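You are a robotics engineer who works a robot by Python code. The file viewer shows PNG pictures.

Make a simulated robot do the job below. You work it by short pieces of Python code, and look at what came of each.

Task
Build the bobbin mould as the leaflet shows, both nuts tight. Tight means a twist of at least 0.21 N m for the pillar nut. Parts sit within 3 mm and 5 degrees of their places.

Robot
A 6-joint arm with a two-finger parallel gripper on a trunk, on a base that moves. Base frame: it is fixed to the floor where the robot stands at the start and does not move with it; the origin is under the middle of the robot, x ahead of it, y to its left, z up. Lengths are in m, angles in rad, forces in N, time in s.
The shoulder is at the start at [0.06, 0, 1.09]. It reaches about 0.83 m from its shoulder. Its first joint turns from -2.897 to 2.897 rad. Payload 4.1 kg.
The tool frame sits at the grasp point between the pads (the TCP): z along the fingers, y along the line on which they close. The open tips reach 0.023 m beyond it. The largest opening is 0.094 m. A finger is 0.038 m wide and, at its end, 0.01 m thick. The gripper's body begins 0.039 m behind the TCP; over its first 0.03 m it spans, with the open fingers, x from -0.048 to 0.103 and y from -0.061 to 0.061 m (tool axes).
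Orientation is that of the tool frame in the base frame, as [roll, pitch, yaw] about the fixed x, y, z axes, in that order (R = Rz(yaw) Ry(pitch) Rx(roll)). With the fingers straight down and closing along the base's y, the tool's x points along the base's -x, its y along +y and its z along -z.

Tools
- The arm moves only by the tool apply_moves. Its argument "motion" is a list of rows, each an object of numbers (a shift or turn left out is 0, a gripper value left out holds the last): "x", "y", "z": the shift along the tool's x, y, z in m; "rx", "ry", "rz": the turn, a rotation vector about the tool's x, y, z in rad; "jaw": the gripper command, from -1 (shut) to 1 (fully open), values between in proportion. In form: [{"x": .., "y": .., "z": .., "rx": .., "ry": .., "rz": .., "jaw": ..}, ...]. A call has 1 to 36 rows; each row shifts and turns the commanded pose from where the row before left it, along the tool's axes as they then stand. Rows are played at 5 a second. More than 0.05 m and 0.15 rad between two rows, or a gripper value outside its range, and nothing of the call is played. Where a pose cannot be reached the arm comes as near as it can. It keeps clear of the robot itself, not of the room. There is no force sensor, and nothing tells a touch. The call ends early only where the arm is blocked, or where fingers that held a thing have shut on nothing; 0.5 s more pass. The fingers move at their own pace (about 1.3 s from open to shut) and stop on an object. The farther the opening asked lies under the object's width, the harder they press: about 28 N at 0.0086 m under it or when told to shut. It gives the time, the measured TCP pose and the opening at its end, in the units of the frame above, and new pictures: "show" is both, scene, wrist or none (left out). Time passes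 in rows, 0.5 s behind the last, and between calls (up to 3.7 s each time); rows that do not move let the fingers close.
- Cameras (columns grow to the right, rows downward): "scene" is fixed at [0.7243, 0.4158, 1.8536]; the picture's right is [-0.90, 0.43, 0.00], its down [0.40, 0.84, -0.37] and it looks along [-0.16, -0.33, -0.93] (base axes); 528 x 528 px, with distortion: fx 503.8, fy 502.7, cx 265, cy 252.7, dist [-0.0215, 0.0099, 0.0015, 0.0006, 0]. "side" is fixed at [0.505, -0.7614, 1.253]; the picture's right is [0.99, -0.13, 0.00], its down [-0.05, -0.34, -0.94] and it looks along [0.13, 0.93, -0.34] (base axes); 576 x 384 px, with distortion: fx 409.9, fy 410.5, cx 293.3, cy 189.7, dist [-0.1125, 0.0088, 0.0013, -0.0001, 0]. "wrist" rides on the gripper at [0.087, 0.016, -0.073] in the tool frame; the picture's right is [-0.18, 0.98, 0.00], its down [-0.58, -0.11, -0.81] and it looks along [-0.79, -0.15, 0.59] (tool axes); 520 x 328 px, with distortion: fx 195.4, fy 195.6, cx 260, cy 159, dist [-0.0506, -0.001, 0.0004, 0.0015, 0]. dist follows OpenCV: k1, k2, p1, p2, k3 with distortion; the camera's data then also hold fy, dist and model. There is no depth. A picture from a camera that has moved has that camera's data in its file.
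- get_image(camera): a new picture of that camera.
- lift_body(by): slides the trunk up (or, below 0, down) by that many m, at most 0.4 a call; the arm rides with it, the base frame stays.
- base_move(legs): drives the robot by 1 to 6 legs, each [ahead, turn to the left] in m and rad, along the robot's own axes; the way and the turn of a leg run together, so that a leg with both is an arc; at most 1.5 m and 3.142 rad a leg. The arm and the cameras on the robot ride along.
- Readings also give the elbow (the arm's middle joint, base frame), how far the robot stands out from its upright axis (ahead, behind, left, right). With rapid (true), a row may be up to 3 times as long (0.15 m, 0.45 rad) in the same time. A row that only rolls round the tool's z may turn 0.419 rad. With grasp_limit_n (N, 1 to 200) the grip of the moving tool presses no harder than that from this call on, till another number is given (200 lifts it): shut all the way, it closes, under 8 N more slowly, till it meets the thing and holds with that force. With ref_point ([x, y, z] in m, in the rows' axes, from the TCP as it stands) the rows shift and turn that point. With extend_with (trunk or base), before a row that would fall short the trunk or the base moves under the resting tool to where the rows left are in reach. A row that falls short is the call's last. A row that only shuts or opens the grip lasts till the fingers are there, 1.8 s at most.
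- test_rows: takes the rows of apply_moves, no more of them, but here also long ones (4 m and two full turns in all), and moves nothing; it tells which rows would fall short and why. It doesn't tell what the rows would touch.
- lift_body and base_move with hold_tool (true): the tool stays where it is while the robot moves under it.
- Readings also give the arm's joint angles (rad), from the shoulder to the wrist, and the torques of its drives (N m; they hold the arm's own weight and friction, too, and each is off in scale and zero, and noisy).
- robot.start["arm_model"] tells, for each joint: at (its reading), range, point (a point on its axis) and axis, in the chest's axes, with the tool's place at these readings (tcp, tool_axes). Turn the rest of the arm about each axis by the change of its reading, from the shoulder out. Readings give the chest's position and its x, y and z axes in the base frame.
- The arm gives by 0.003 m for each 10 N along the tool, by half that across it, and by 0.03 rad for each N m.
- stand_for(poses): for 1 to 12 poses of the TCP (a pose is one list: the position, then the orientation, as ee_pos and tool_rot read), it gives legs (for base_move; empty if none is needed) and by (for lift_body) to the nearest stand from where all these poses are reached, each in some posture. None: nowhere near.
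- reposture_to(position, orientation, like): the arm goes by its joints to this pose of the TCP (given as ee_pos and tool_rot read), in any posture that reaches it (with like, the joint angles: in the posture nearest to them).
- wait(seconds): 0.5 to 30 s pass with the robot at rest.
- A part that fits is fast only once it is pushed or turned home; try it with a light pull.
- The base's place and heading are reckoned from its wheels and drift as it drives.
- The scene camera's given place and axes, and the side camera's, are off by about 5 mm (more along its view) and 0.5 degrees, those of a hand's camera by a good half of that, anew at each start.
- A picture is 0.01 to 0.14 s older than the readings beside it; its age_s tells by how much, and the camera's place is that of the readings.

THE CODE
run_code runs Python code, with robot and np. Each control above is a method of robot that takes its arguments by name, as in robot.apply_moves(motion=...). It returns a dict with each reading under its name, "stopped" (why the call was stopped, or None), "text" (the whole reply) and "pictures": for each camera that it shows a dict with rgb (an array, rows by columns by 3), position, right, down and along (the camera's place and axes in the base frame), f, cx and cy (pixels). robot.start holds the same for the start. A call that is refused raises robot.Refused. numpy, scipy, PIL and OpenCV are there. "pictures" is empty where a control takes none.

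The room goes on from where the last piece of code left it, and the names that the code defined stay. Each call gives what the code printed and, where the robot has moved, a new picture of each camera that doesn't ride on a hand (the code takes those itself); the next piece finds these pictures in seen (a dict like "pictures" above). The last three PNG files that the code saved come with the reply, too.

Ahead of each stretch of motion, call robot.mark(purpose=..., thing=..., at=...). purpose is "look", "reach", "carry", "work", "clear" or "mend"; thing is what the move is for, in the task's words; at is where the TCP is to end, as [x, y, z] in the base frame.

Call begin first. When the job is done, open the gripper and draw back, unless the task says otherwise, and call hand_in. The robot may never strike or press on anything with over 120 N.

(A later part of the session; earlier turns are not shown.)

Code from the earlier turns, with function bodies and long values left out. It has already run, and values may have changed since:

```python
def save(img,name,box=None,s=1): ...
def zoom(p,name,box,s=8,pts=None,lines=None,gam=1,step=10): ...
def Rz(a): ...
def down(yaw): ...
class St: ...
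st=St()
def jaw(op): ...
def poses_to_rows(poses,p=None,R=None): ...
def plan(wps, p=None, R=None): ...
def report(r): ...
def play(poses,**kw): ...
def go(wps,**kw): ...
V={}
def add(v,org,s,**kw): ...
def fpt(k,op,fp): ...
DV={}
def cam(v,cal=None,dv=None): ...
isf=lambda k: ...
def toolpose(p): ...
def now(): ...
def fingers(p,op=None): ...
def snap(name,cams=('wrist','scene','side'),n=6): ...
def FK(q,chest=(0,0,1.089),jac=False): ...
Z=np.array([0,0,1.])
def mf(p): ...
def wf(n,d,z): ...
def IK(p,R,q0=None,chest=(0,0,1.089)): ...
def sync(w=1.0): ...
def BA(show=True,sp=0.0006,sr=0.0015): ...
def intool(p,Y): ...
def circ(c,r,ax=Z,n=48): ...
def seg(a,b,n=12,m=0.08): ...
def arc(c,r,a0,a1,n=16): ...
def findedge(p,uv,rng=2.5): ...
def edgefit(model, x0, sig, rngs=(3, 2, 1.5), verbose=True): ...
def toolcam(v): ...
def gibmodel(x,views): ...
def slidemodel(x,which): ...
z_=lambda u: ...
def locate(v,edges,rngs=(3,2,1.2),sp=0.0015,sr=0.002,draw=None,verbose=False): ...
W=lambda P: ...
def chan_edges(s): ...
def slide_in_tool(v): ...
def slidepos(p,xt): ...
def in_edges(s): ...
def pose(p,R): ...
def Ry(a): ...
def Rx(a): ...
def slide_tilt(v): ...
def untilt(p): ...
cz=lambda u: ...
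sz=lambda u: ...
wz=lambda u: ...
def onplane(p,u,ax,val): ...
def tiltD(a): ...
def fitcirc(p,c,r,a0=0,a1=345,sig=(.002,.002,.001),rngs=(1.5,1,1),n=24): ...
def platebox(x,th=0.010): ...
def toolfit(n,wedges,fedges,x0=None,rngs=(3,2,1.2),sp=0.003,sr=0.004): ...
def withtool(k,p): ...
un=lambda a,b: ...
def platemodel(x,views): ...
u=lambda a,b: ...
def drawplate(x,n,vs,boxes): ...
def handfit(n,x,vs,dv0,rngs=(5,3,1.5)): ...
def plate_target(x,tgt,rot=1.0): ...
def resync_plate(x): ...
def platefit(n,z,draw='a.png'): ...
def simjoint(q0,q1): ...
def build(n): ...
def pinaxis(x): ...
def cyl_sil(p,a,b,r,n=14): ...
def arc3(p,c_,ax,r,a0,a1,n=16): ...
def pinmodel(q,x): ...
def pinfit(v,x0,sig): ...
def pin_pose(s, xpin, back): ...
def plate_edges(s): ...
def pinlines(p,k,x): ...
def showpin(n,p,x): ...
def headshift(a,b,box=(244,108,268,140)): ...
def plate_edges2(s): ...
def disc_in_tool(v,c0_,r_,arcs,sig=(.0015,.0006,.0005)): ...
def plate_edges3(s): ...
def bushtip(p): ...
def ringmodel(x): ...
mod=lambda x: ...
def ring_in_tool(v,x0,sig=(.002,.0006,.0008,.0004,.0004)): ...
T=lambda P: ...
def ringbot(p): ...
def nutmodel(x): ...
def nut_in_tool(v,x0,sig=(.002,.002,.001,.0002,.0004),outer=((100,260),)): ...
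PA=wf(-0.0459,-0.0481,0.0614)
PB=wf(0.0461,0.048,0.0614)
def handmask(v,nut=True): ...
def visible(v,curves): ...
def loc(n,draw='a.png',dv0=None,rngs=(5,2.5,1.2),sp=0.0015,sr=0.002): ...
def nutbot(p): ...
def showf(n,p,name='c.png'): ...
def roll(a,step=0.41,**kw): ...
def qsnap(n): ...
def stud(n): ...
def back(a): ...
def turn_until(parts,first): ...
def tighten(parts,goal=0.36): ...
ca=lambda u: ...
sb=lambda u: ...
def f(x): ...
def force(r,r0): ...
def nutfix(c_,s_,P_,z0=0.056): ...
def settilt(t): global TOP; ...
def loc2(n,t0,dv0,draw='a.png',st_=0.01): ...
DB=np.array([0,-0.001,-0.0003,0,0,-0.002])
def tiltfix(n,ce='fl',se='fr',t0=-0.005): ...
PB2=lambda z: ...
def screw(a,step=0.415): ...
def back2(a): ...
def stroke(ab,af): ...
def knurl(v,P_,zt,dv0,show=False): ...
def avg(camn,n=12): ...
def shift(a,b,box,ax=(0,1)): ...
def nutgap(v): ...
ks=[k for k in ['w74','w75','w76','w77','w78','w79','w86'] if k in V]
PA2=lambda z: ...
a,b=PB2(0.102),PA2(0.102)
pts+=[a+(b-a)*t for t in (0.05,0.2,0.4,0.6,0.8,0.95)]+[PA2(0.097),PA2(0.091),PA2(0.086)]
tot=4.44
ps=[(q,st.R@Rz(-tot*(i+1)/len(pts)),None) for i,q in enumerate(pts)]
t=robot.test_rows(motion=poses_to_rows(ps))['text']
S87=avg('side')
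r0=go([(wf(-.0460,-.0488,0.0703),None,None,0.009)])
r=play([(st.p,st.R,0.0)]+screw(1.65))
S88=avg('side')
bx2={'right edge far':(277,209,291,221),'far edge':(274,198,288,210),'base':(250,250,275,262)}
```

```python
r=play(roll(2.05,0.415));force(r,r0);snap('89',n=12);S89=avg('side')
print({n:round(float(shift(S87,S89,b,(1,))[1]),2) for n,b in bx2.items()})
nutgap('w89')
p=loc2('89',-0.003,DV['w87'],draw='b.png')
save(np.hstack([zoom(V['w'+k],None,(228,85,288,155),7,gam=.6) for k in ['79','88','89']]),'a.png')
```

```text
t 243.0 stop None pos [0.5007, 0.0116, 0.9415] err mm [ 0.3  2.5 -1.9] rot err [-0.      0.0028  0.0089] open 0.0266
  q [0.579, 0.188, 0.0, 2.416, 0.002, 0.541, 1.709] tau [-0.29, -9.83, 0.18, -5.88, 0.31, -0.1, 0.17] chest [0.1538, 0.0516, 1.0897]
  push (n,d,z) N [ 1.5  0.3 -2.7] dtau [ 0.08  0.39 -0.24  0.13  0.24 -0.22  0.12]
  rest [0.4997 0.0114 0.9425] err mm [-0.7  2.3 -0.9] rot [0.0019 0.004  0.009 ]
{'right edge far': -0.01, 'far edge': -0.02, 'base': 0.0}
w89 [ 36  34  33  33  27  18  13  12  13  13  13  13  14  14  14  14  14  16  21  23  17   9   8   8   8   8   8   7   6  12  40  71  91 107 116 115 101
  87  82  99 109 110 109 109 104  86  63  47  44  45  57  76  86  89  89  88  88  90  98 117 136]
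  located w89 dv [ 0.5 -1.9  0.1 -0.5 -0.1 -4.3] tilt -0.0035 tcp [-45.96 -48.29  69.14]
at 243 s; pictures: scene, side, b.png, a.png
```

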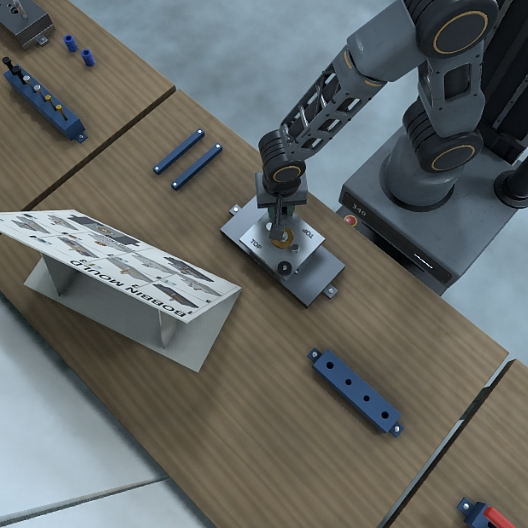

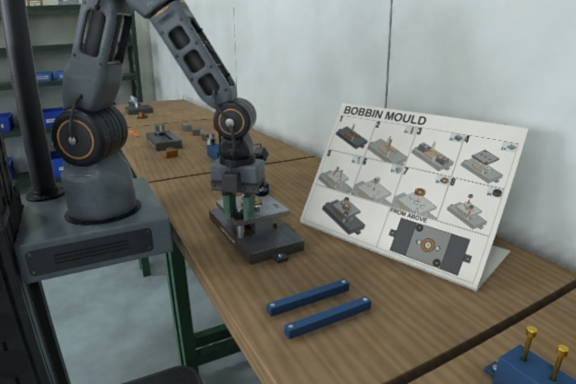

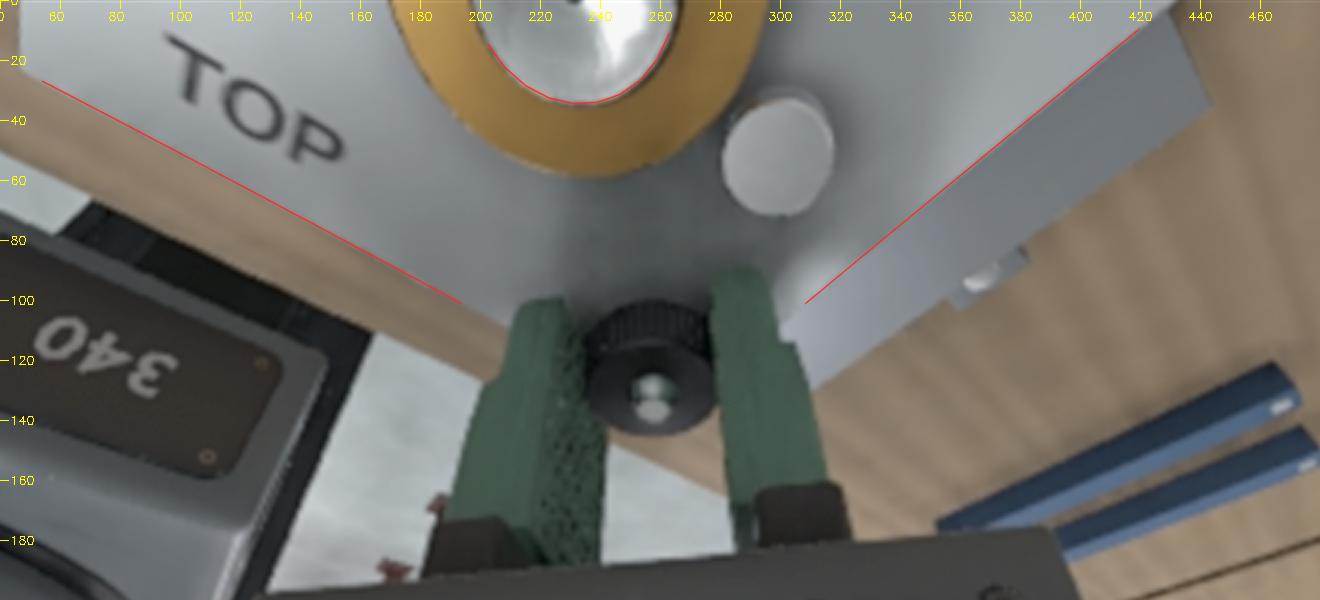

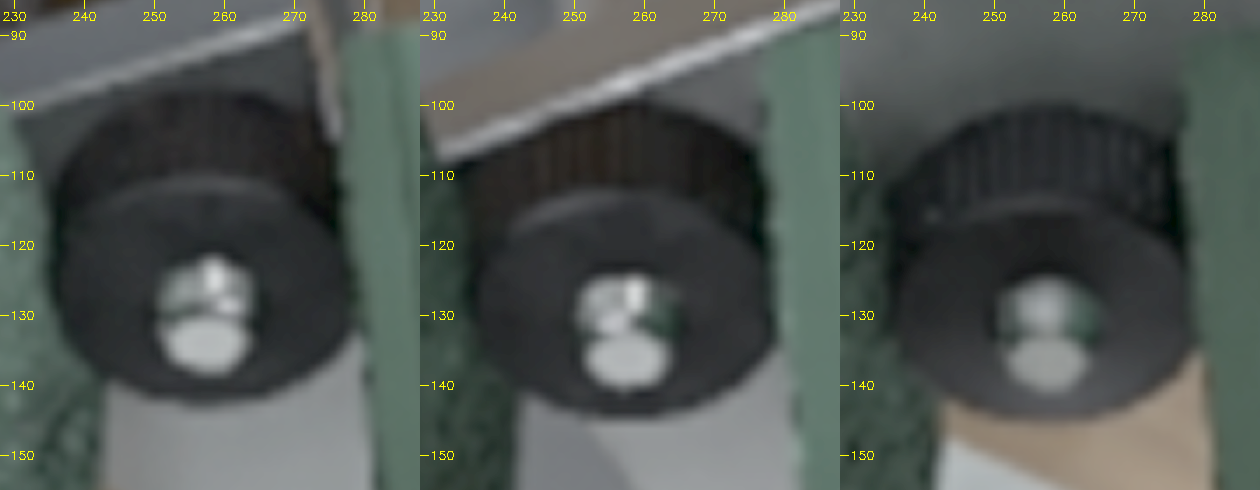

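```python
g=robot.get_image(camera='wrist');print({k:v for k,v in g.items() if k!='pictures'});print({k:v for k,v in g['pictures']['wrist'].items() if k!='rgb'})
t=robot.test_rows(motion=[{'rz':0.1}]);print(t)
print(st.last['text'])
```

```text
{'stopped': None, 'text': 'taken', 'taken': ''}
{'position': array([0.5447, 0.0877, 1.015 ]), 'right': array([ 0.8604, -0.5096, -0.0036]), 'down': array([-0.2989, -0.5105,  0.8063]), 'along': array([-0.4128, -0.6927, -0.5914]), 'f': 195.4, 'cx': 260.0, 'cy': 159.0, 'fy': 195.6, 'dist': array([-0.0506, -0.001 ,  0.0004,  0.0015,  0.    ]), 'model': 'radial', 'age_s': 0.035}
{'stopped': None, 'text': 'every row is in reach', 'every row is in reach': '', 'pictures': {}}
t: 243.0
ee_pos: [0.5007, 0.0116, 0.9415]
tool_rot: [-3.139, 0.001, 1.221]
opening: 0.0266
joint angles: [0.579, 0.188, 0.0, 2.416, 0.002, 0.541, 1.709]
joint torques: [-0.29, -9.83, 0.18, -5.88, 0.31, -0.1, 0.17]
elbow: [0.3003, 0.0582, 1.3901]
joints allow a turn about the tool's z of: [1.222, -4.712]
trunk travel left (down, up): [-0.52, 0.07]
robot x, y, heading: [0.1566, 0.0485, 0.366]
stands out: [0.407, 0.255, 0.277, 0.268]
chest position: [0.1538, 0.0516, 1.0897]
chest axes: [[0.9332, 0.3595, 0.0], [-0.3595, 0.9332, -0.0001], [-0.0001, 0.0001, 1.0]]
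at 243 s; pictures: scene, side
```

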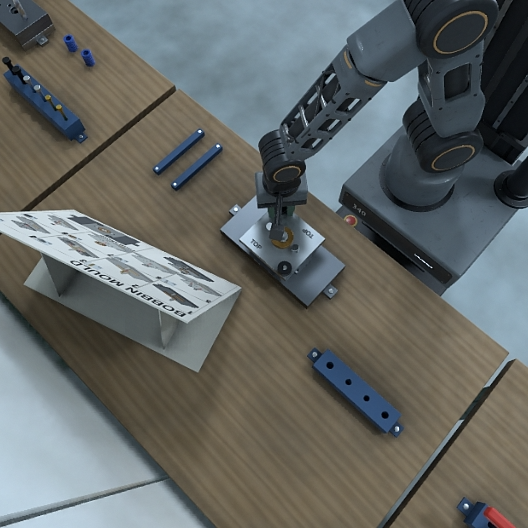

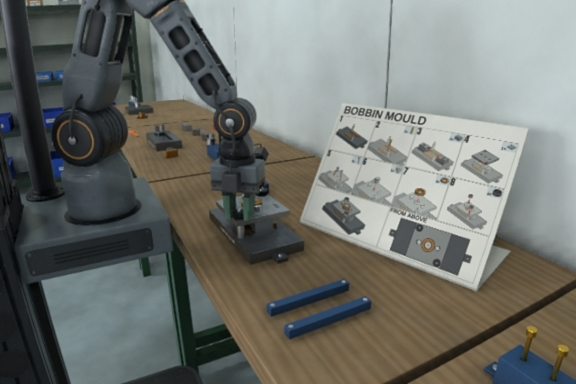

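```python
w=robot.wait(seconds=0.5);print(w['t'],w['joint angles'][6],w['joint torques'])
```

```text
243.5 1.71 [-0.17, -9.56, 0.48, -6.08, 0.08, 0.04, 0.11]
at 243 s; pictures: scene, side
```

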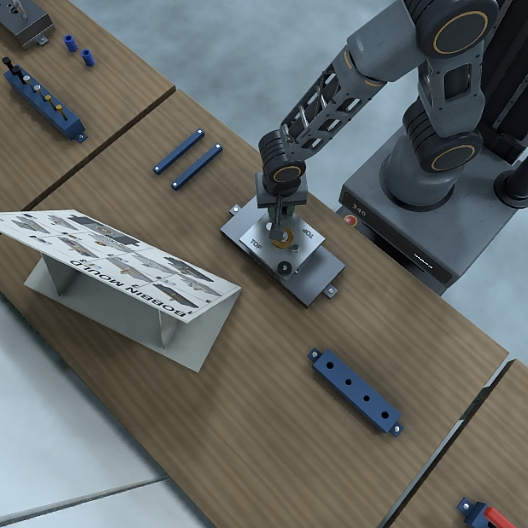

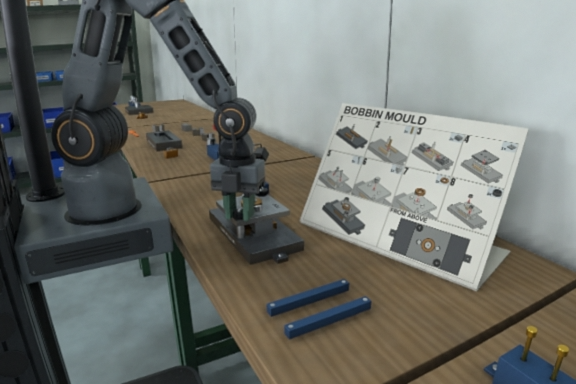

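```python
robot.mark(purpose='work',thing='pillar nut',at=list(map(float,st.p+0.007*Z)))
r=go([(st.p+0.007*Z,None,None,0.0036)]);force(r,w);snap('90',n=10)
J=FK(r['joint angles'],jac=True)[2];print(J[2],np.array(r['joint torques'])-np.array(w['joint torques']))
nutgap('w90');p=loc2('90',-0.003,DV['w89'],draw=None)
save(np.hstack([zoom(V['w'+k],None,(228,85,288,155),7,gam=.6) for k in ['89','90']]),'a.png')
```

```text
t 244.1 stop None pos [0.5007, 0.0116, 0.942] err mm [ 0.3  2.5 -8.4] rot err [0.0023 0.0062 0.0009] open 0.0267
  q [0.579, 0.182, 0.0, 2.417, 0.0, 0.545, 1.716] tau [-0.51, -14.68, 0.14, -11.0, 0.01, 0.24, -0.02] chest [0.1553, 0.0518, 1.0902]
  push (n,d,z) N [-0.2  0.5 22.4] dtau [-0.34 -5.12 -0.34 -4.92 -0.07  0.2  -0.13]
  rest [0.5002 0.0115 0.9419] err mm [-0.2  2.4 -8.5] rot [0.0015 0.0034 0.0026]
[-0.     -0.2967 -0.     -0.2046  0.      0.0004 -0.    ] [-0.34 -5.12 -0.34 -4.92 -0.07  0.2  -0.13]
w90 [ 35  34  33  30  23  12  11  12  12  12  12  12  12  12  12  13  18  26  31  22  14  10  10  11  11  11  10   9   7  20  62 102 114 117 116 111 113
 120 127 129 127 124 124 122 108  69  52  52  52  52  69  92  94  92  91  91  91  97 113 132 147]
  located w90 dv [-0.2 -2.   1.  -0.5 -0.  -3.1] tilt -0.0013 tcp [-46.26 -48.32  69.48]
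at 244 s; pictures: scene, side, a.png
```

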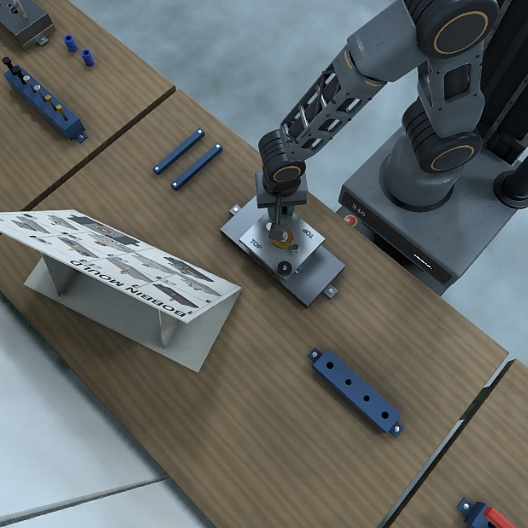

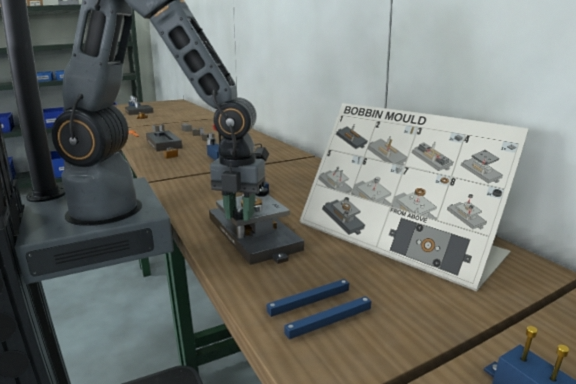

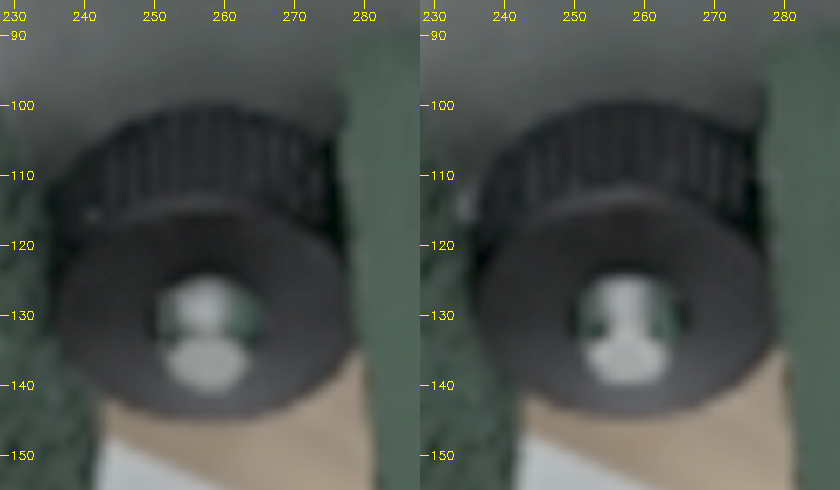

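```python
robot.mark(purpose='work',thing='pillar nut',at=list(map(float,st.p-0.0075*Z)))
q=st.p-0.0075*Z
r=play([(q,st.R,None),(q,st.R@Rz(0.41),None),(q,st.R@Rz(0.82),None)]);force(r,w);snap('91',n=10)
nutgap('w91');p=loc2('91',-0.003,DV['w89'],draw='b.png')
save(np.hstack([zoom(V['w'+k],None,(228,85,288,155),7,gam=.6) for k in ['89','90','91']]),'a.png')
```

```text
t 245.2 stop None pos [0.5007, 0.0113, 0.9433] err mm [0.3 2.2 0.4] rot err [ 0.0041 -0.0005  0.0099] open 0.0267
  q [0.578, 0.187, 0.0, 2.416, 0.005, 0.539, 2.527] tau [-0.21, -8.57, 0.34, -5.98, 0.26, -0.07, 0.14] chest [0.1546, 0.052, 1.0899]
  push (n,d,z) N [ 1.2  0.4 -2.7] dtau [-0.04  0.99 -0.14  0.1   0.18 -0.11  0.03]
  rest [0.5016 0.0109 0.9426] err mm [ 1.2  1.8 -0.3] rot [ 0.0045 -0.0001  0.0085]
w91 [ 38  36  34  32  32  30  17   8   8   9   9  10   9  10  10  10  10  13  18  23  22  16  10   8   9   9   9   9   8   7   9  41  87 109 116 115 100
  86  81  82  82  81  81  81  83  80  60  40  37  39  39  35  23  14  14  14  14  14  14  14  14]
  located w91 dv [-0.4 -1.   0.7 -1.5 -0.3 -5.1] tilt 0.0009 tcp [-44.93 -48.32  69.86]
at 245 s; pictures: scene, side, b.png, a.png
```

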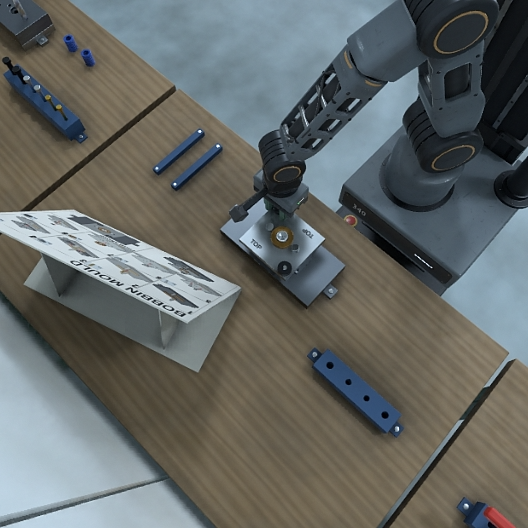

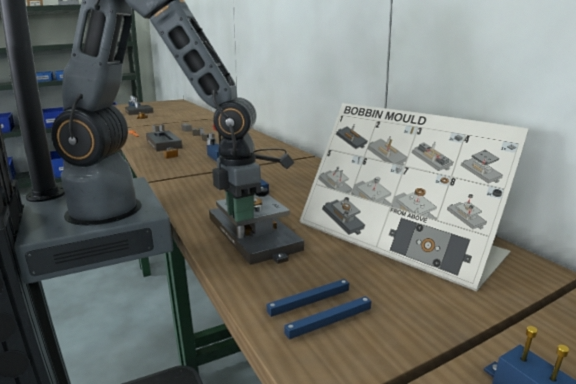

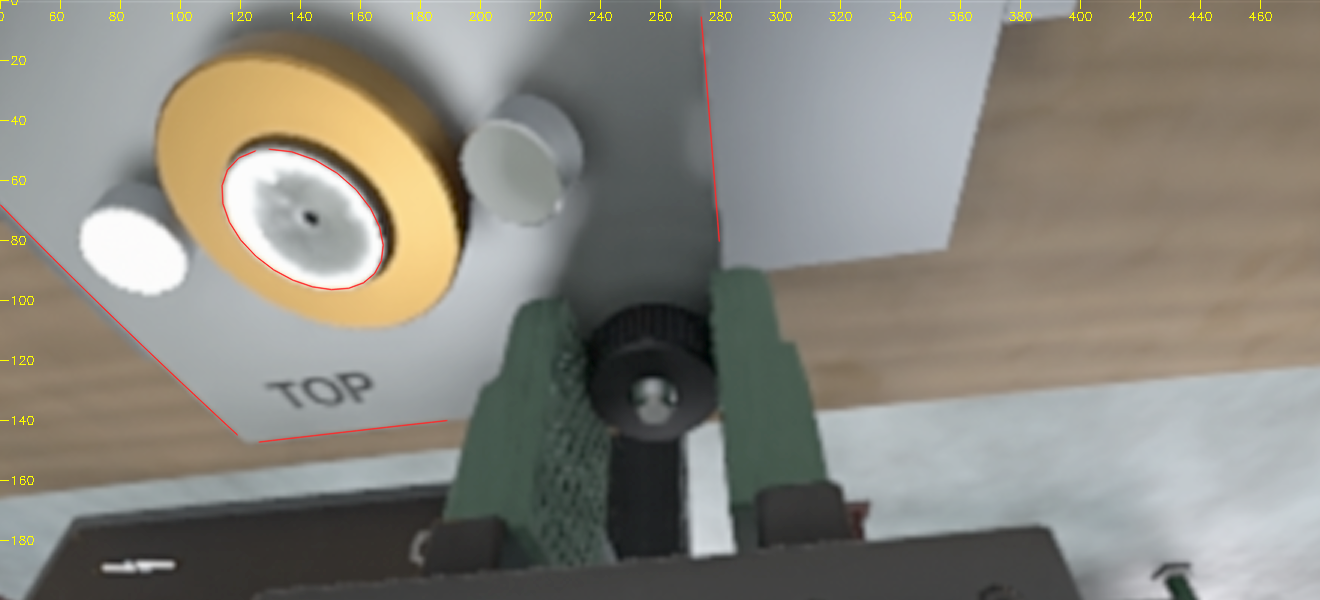

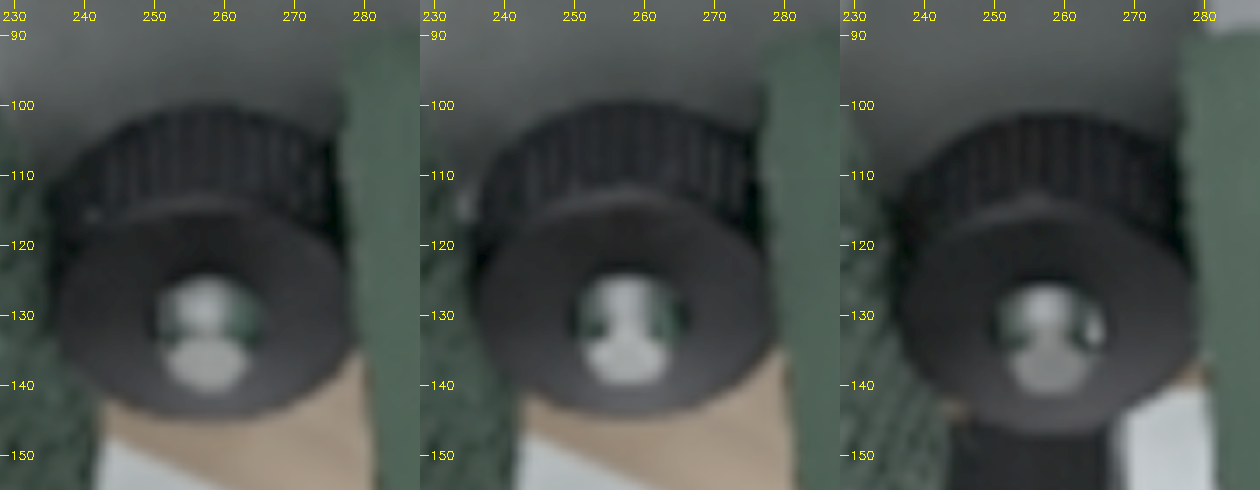

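```python
end=wf(-0.075,-0.075,0.20)
robot.mark(purpose='clear',thing='pillar nut',at=list(map(float,end)))
ps=[(st.p,st.R,0.04)]+plan([(st.p+0.036*Z,None,None,0.018),(end,None,0.094,0.035)])
t=robot.test_rows(motion=poses_to_rows(ps))['text'];print(t[:300])
if 'every row' in t:
    r=play(ps);snap('92')
    tiltfix('92');print(nutfix(cam('c92'),cam('s92'),mf(PA)),nutfix(cam('c92'),cam('s92'),mf(PB)))
    zoom(dict(V['s92'],rgb=avg('side').astype(np.uint8)),'a.png',(200,170,310,270),9,gam=.7)
    zoom(dict(V['c92'],rgb=avg('scene').astype(np.uint8)),'b.png',(215,185,350,310),7,gam=.8)
    zoom(V['w92'],'c.png',(40,0,480,200),3,gam=.7,step=20)
```

```text
every row is in reach
t 247.4 stop None pos [0.4844, -0.0244, 1.0716] err mm [ 1.7  1.4 -1.8] rot err [-0.0025  0.0044 -0.0001] open 0.094
  q [0.707, -0.145, 0.0, 2.3, -0.003, 0.99, 2.414] tau [-0.72, -5.89, 0.25, -8.89, 0.06, 0.0, -0.01] chest [0.1547, 0.0519, 1.0899]
  rest [ 0.4854 -0.0248  1.0723] err mm [ 2.7  1.  -1.1] rot [-0.0003  0.0069 -0.0002]
  plate [ 0.0002 -0.0005  0.0439  0.0041  0.0018 -0.0038  0.011 ]
fit [0.0569] 
 sd [0.0002] rms px 0.24600555115958214
fit [0.0576] 
 sd [0.0002] rms px 0.13703213311223375
[0.0569] [0.0576]
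at 247 s; pictures: scene, side, a.png, b.png, c.png
```

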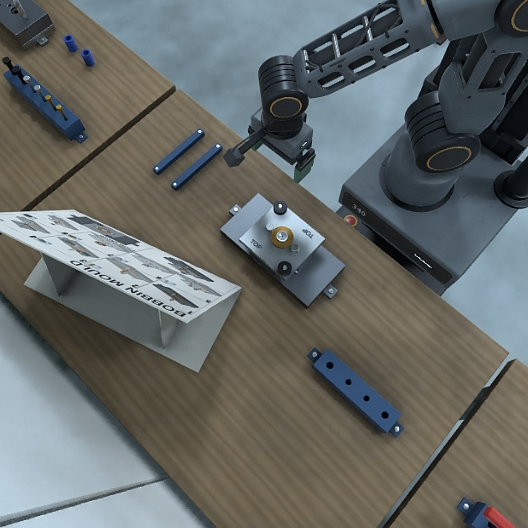

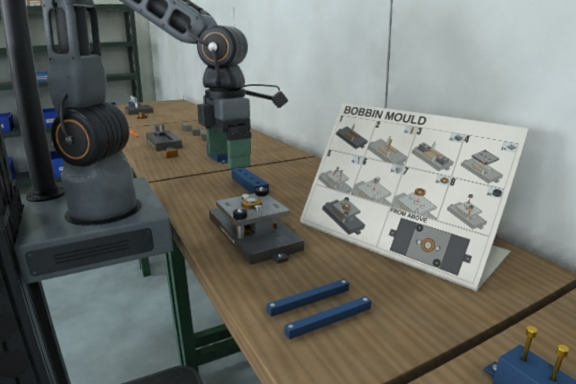

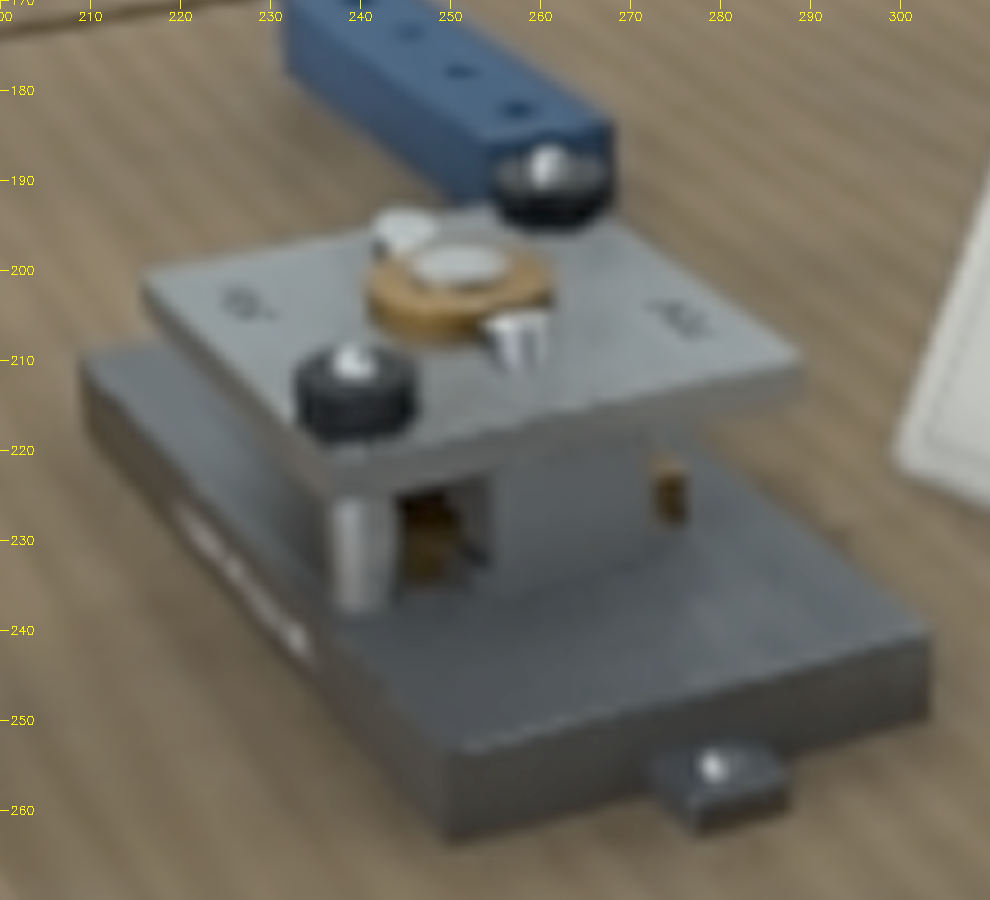

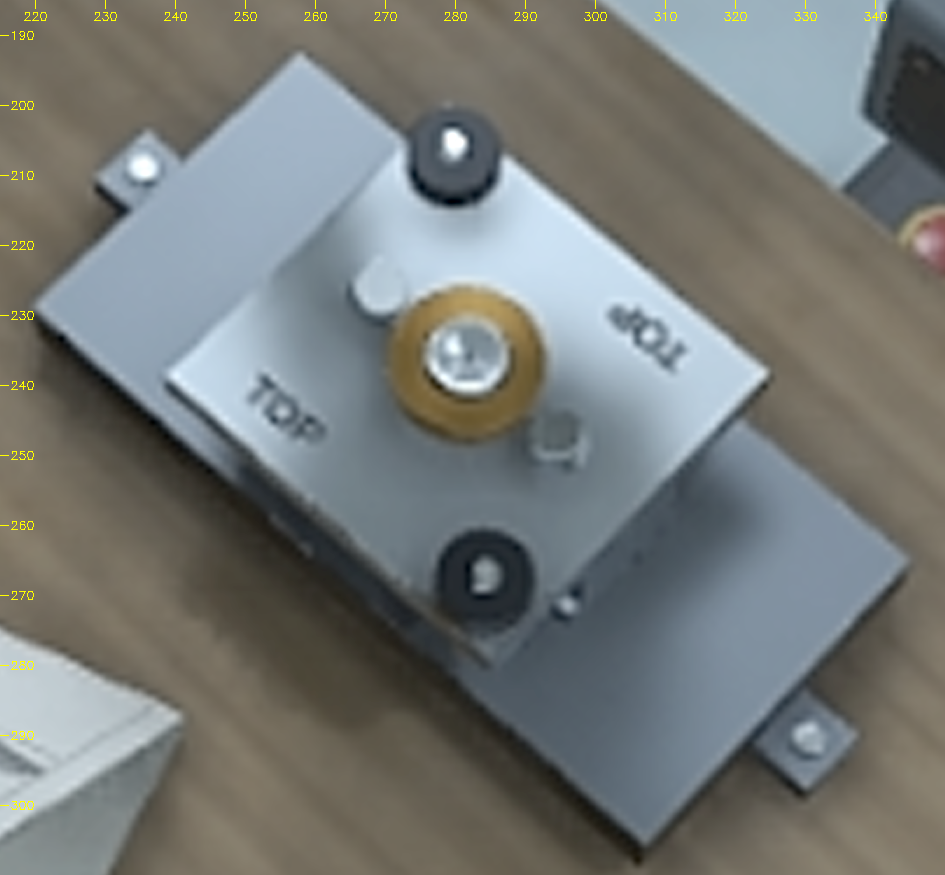

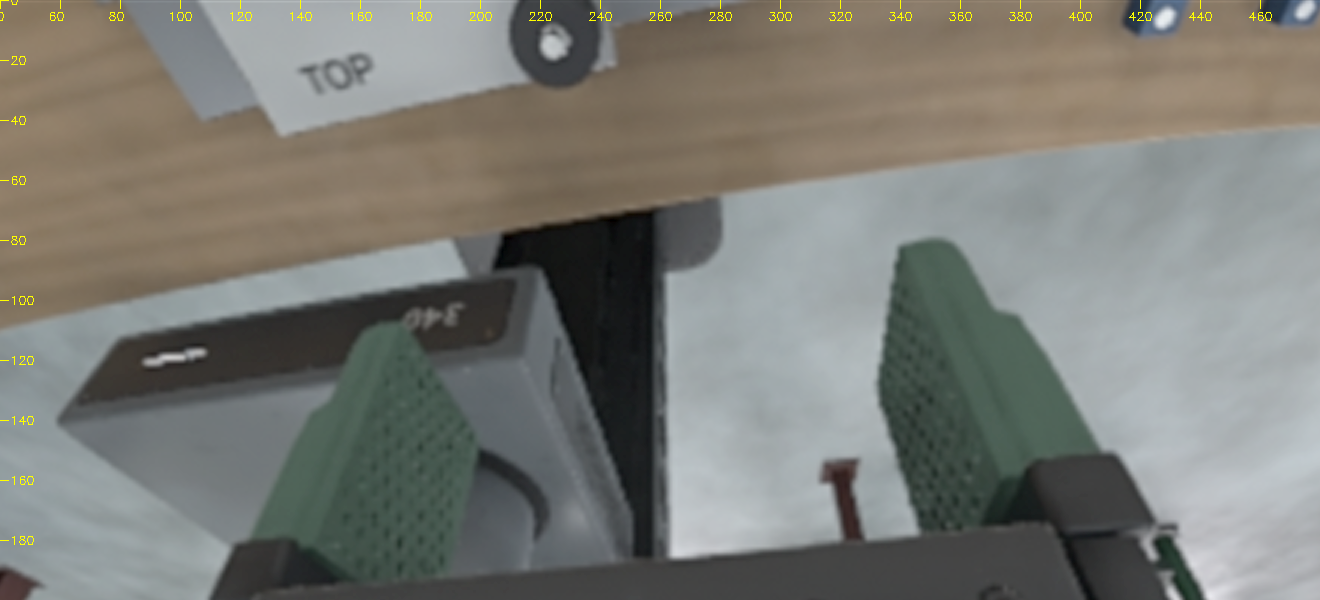

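```python
s0=robot.start['pictures']
save(np.hstack([s0['scene']['rgb'],V['c92']['rgb']]),'a.png')
print('leaflet',shift(s0['scene']['rgb'],V['c92']['rgb'],(40,215,235,360)))
print(sorted([k for k in V if k[0]=='s' and k[1:].isdigit() and int(k[1:])>58],key=lambda k:int(k[1:])))
ks=[k for k in ['s60','s62','s63','s64','s66'] if k in V][:3]+['s92']
save(np.hstack([zoom(V[k],None,(210,180,295,240),4,gam=.7) for k in ks]),'b.png')
zoom(dict(V['s92'],rgb=avg('side').astype(np.uint8)),'c.png',(295,95,535,295),5,gam=.9,step=50)
```

```text
leaflet [-0.0036  0.0027]
['s59', 's60', 's61', 's62', 's66', 's70', 's71', 's72', 's73', 's74', 's75', 's76', 's77', 's78', 's79', 's80', 's82', 's83', 's84', 's85', 's86', 's87', 's88', 's89', 's90', 's91', 's92']
at 247 s; pictures: a.png, b.png, c.png
```

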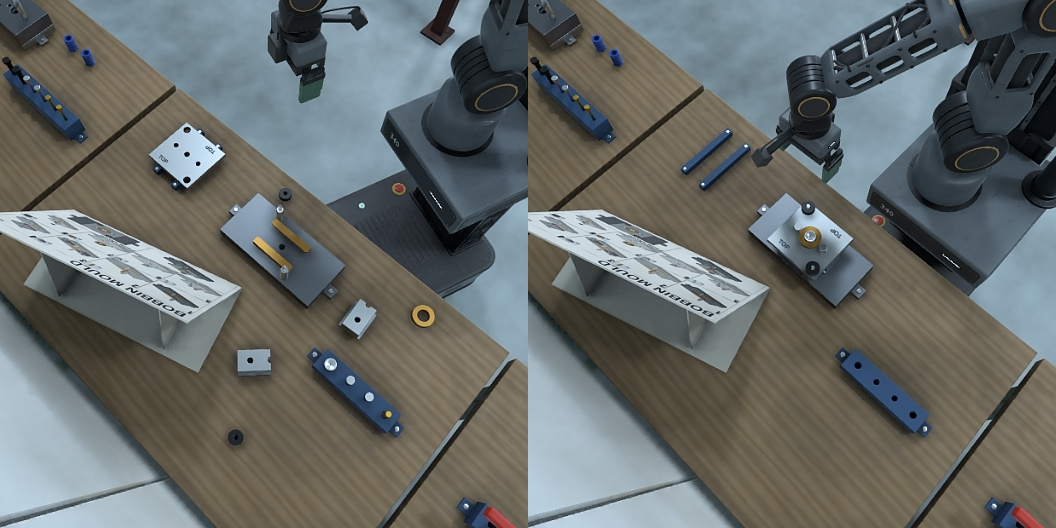

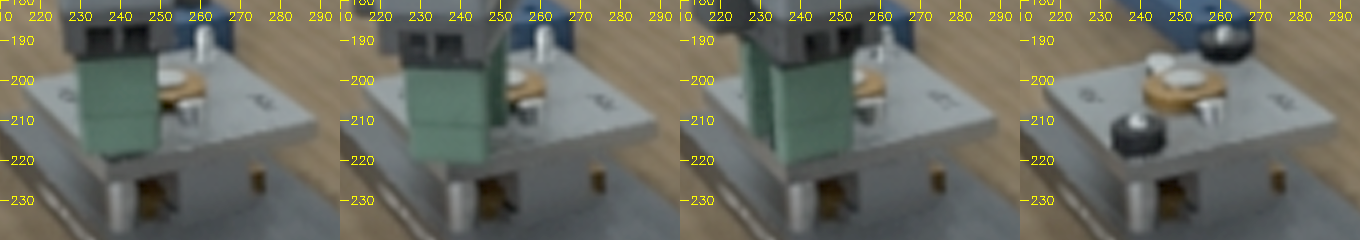

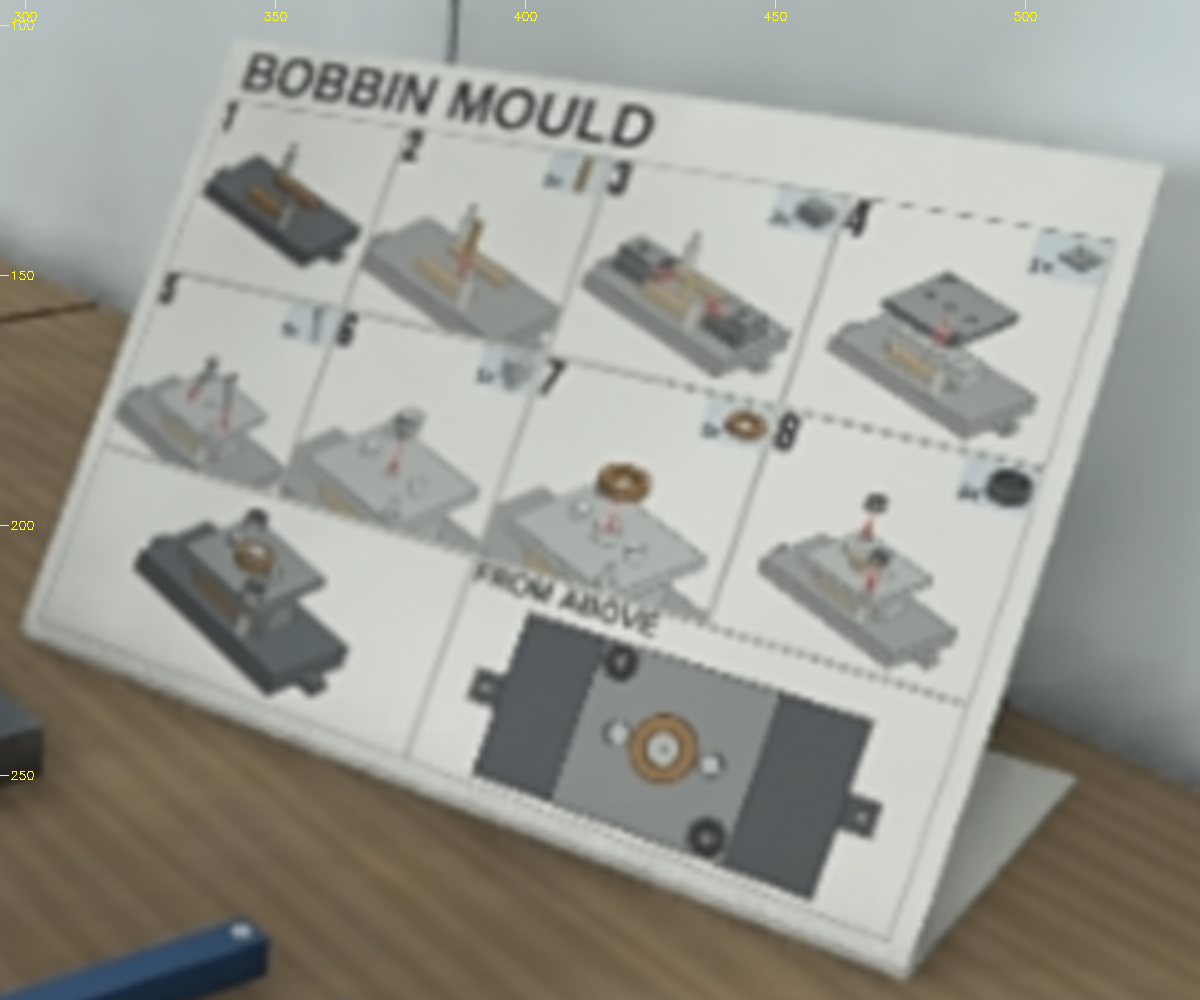

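Request:
hand_in()

```text
Handed in.
```

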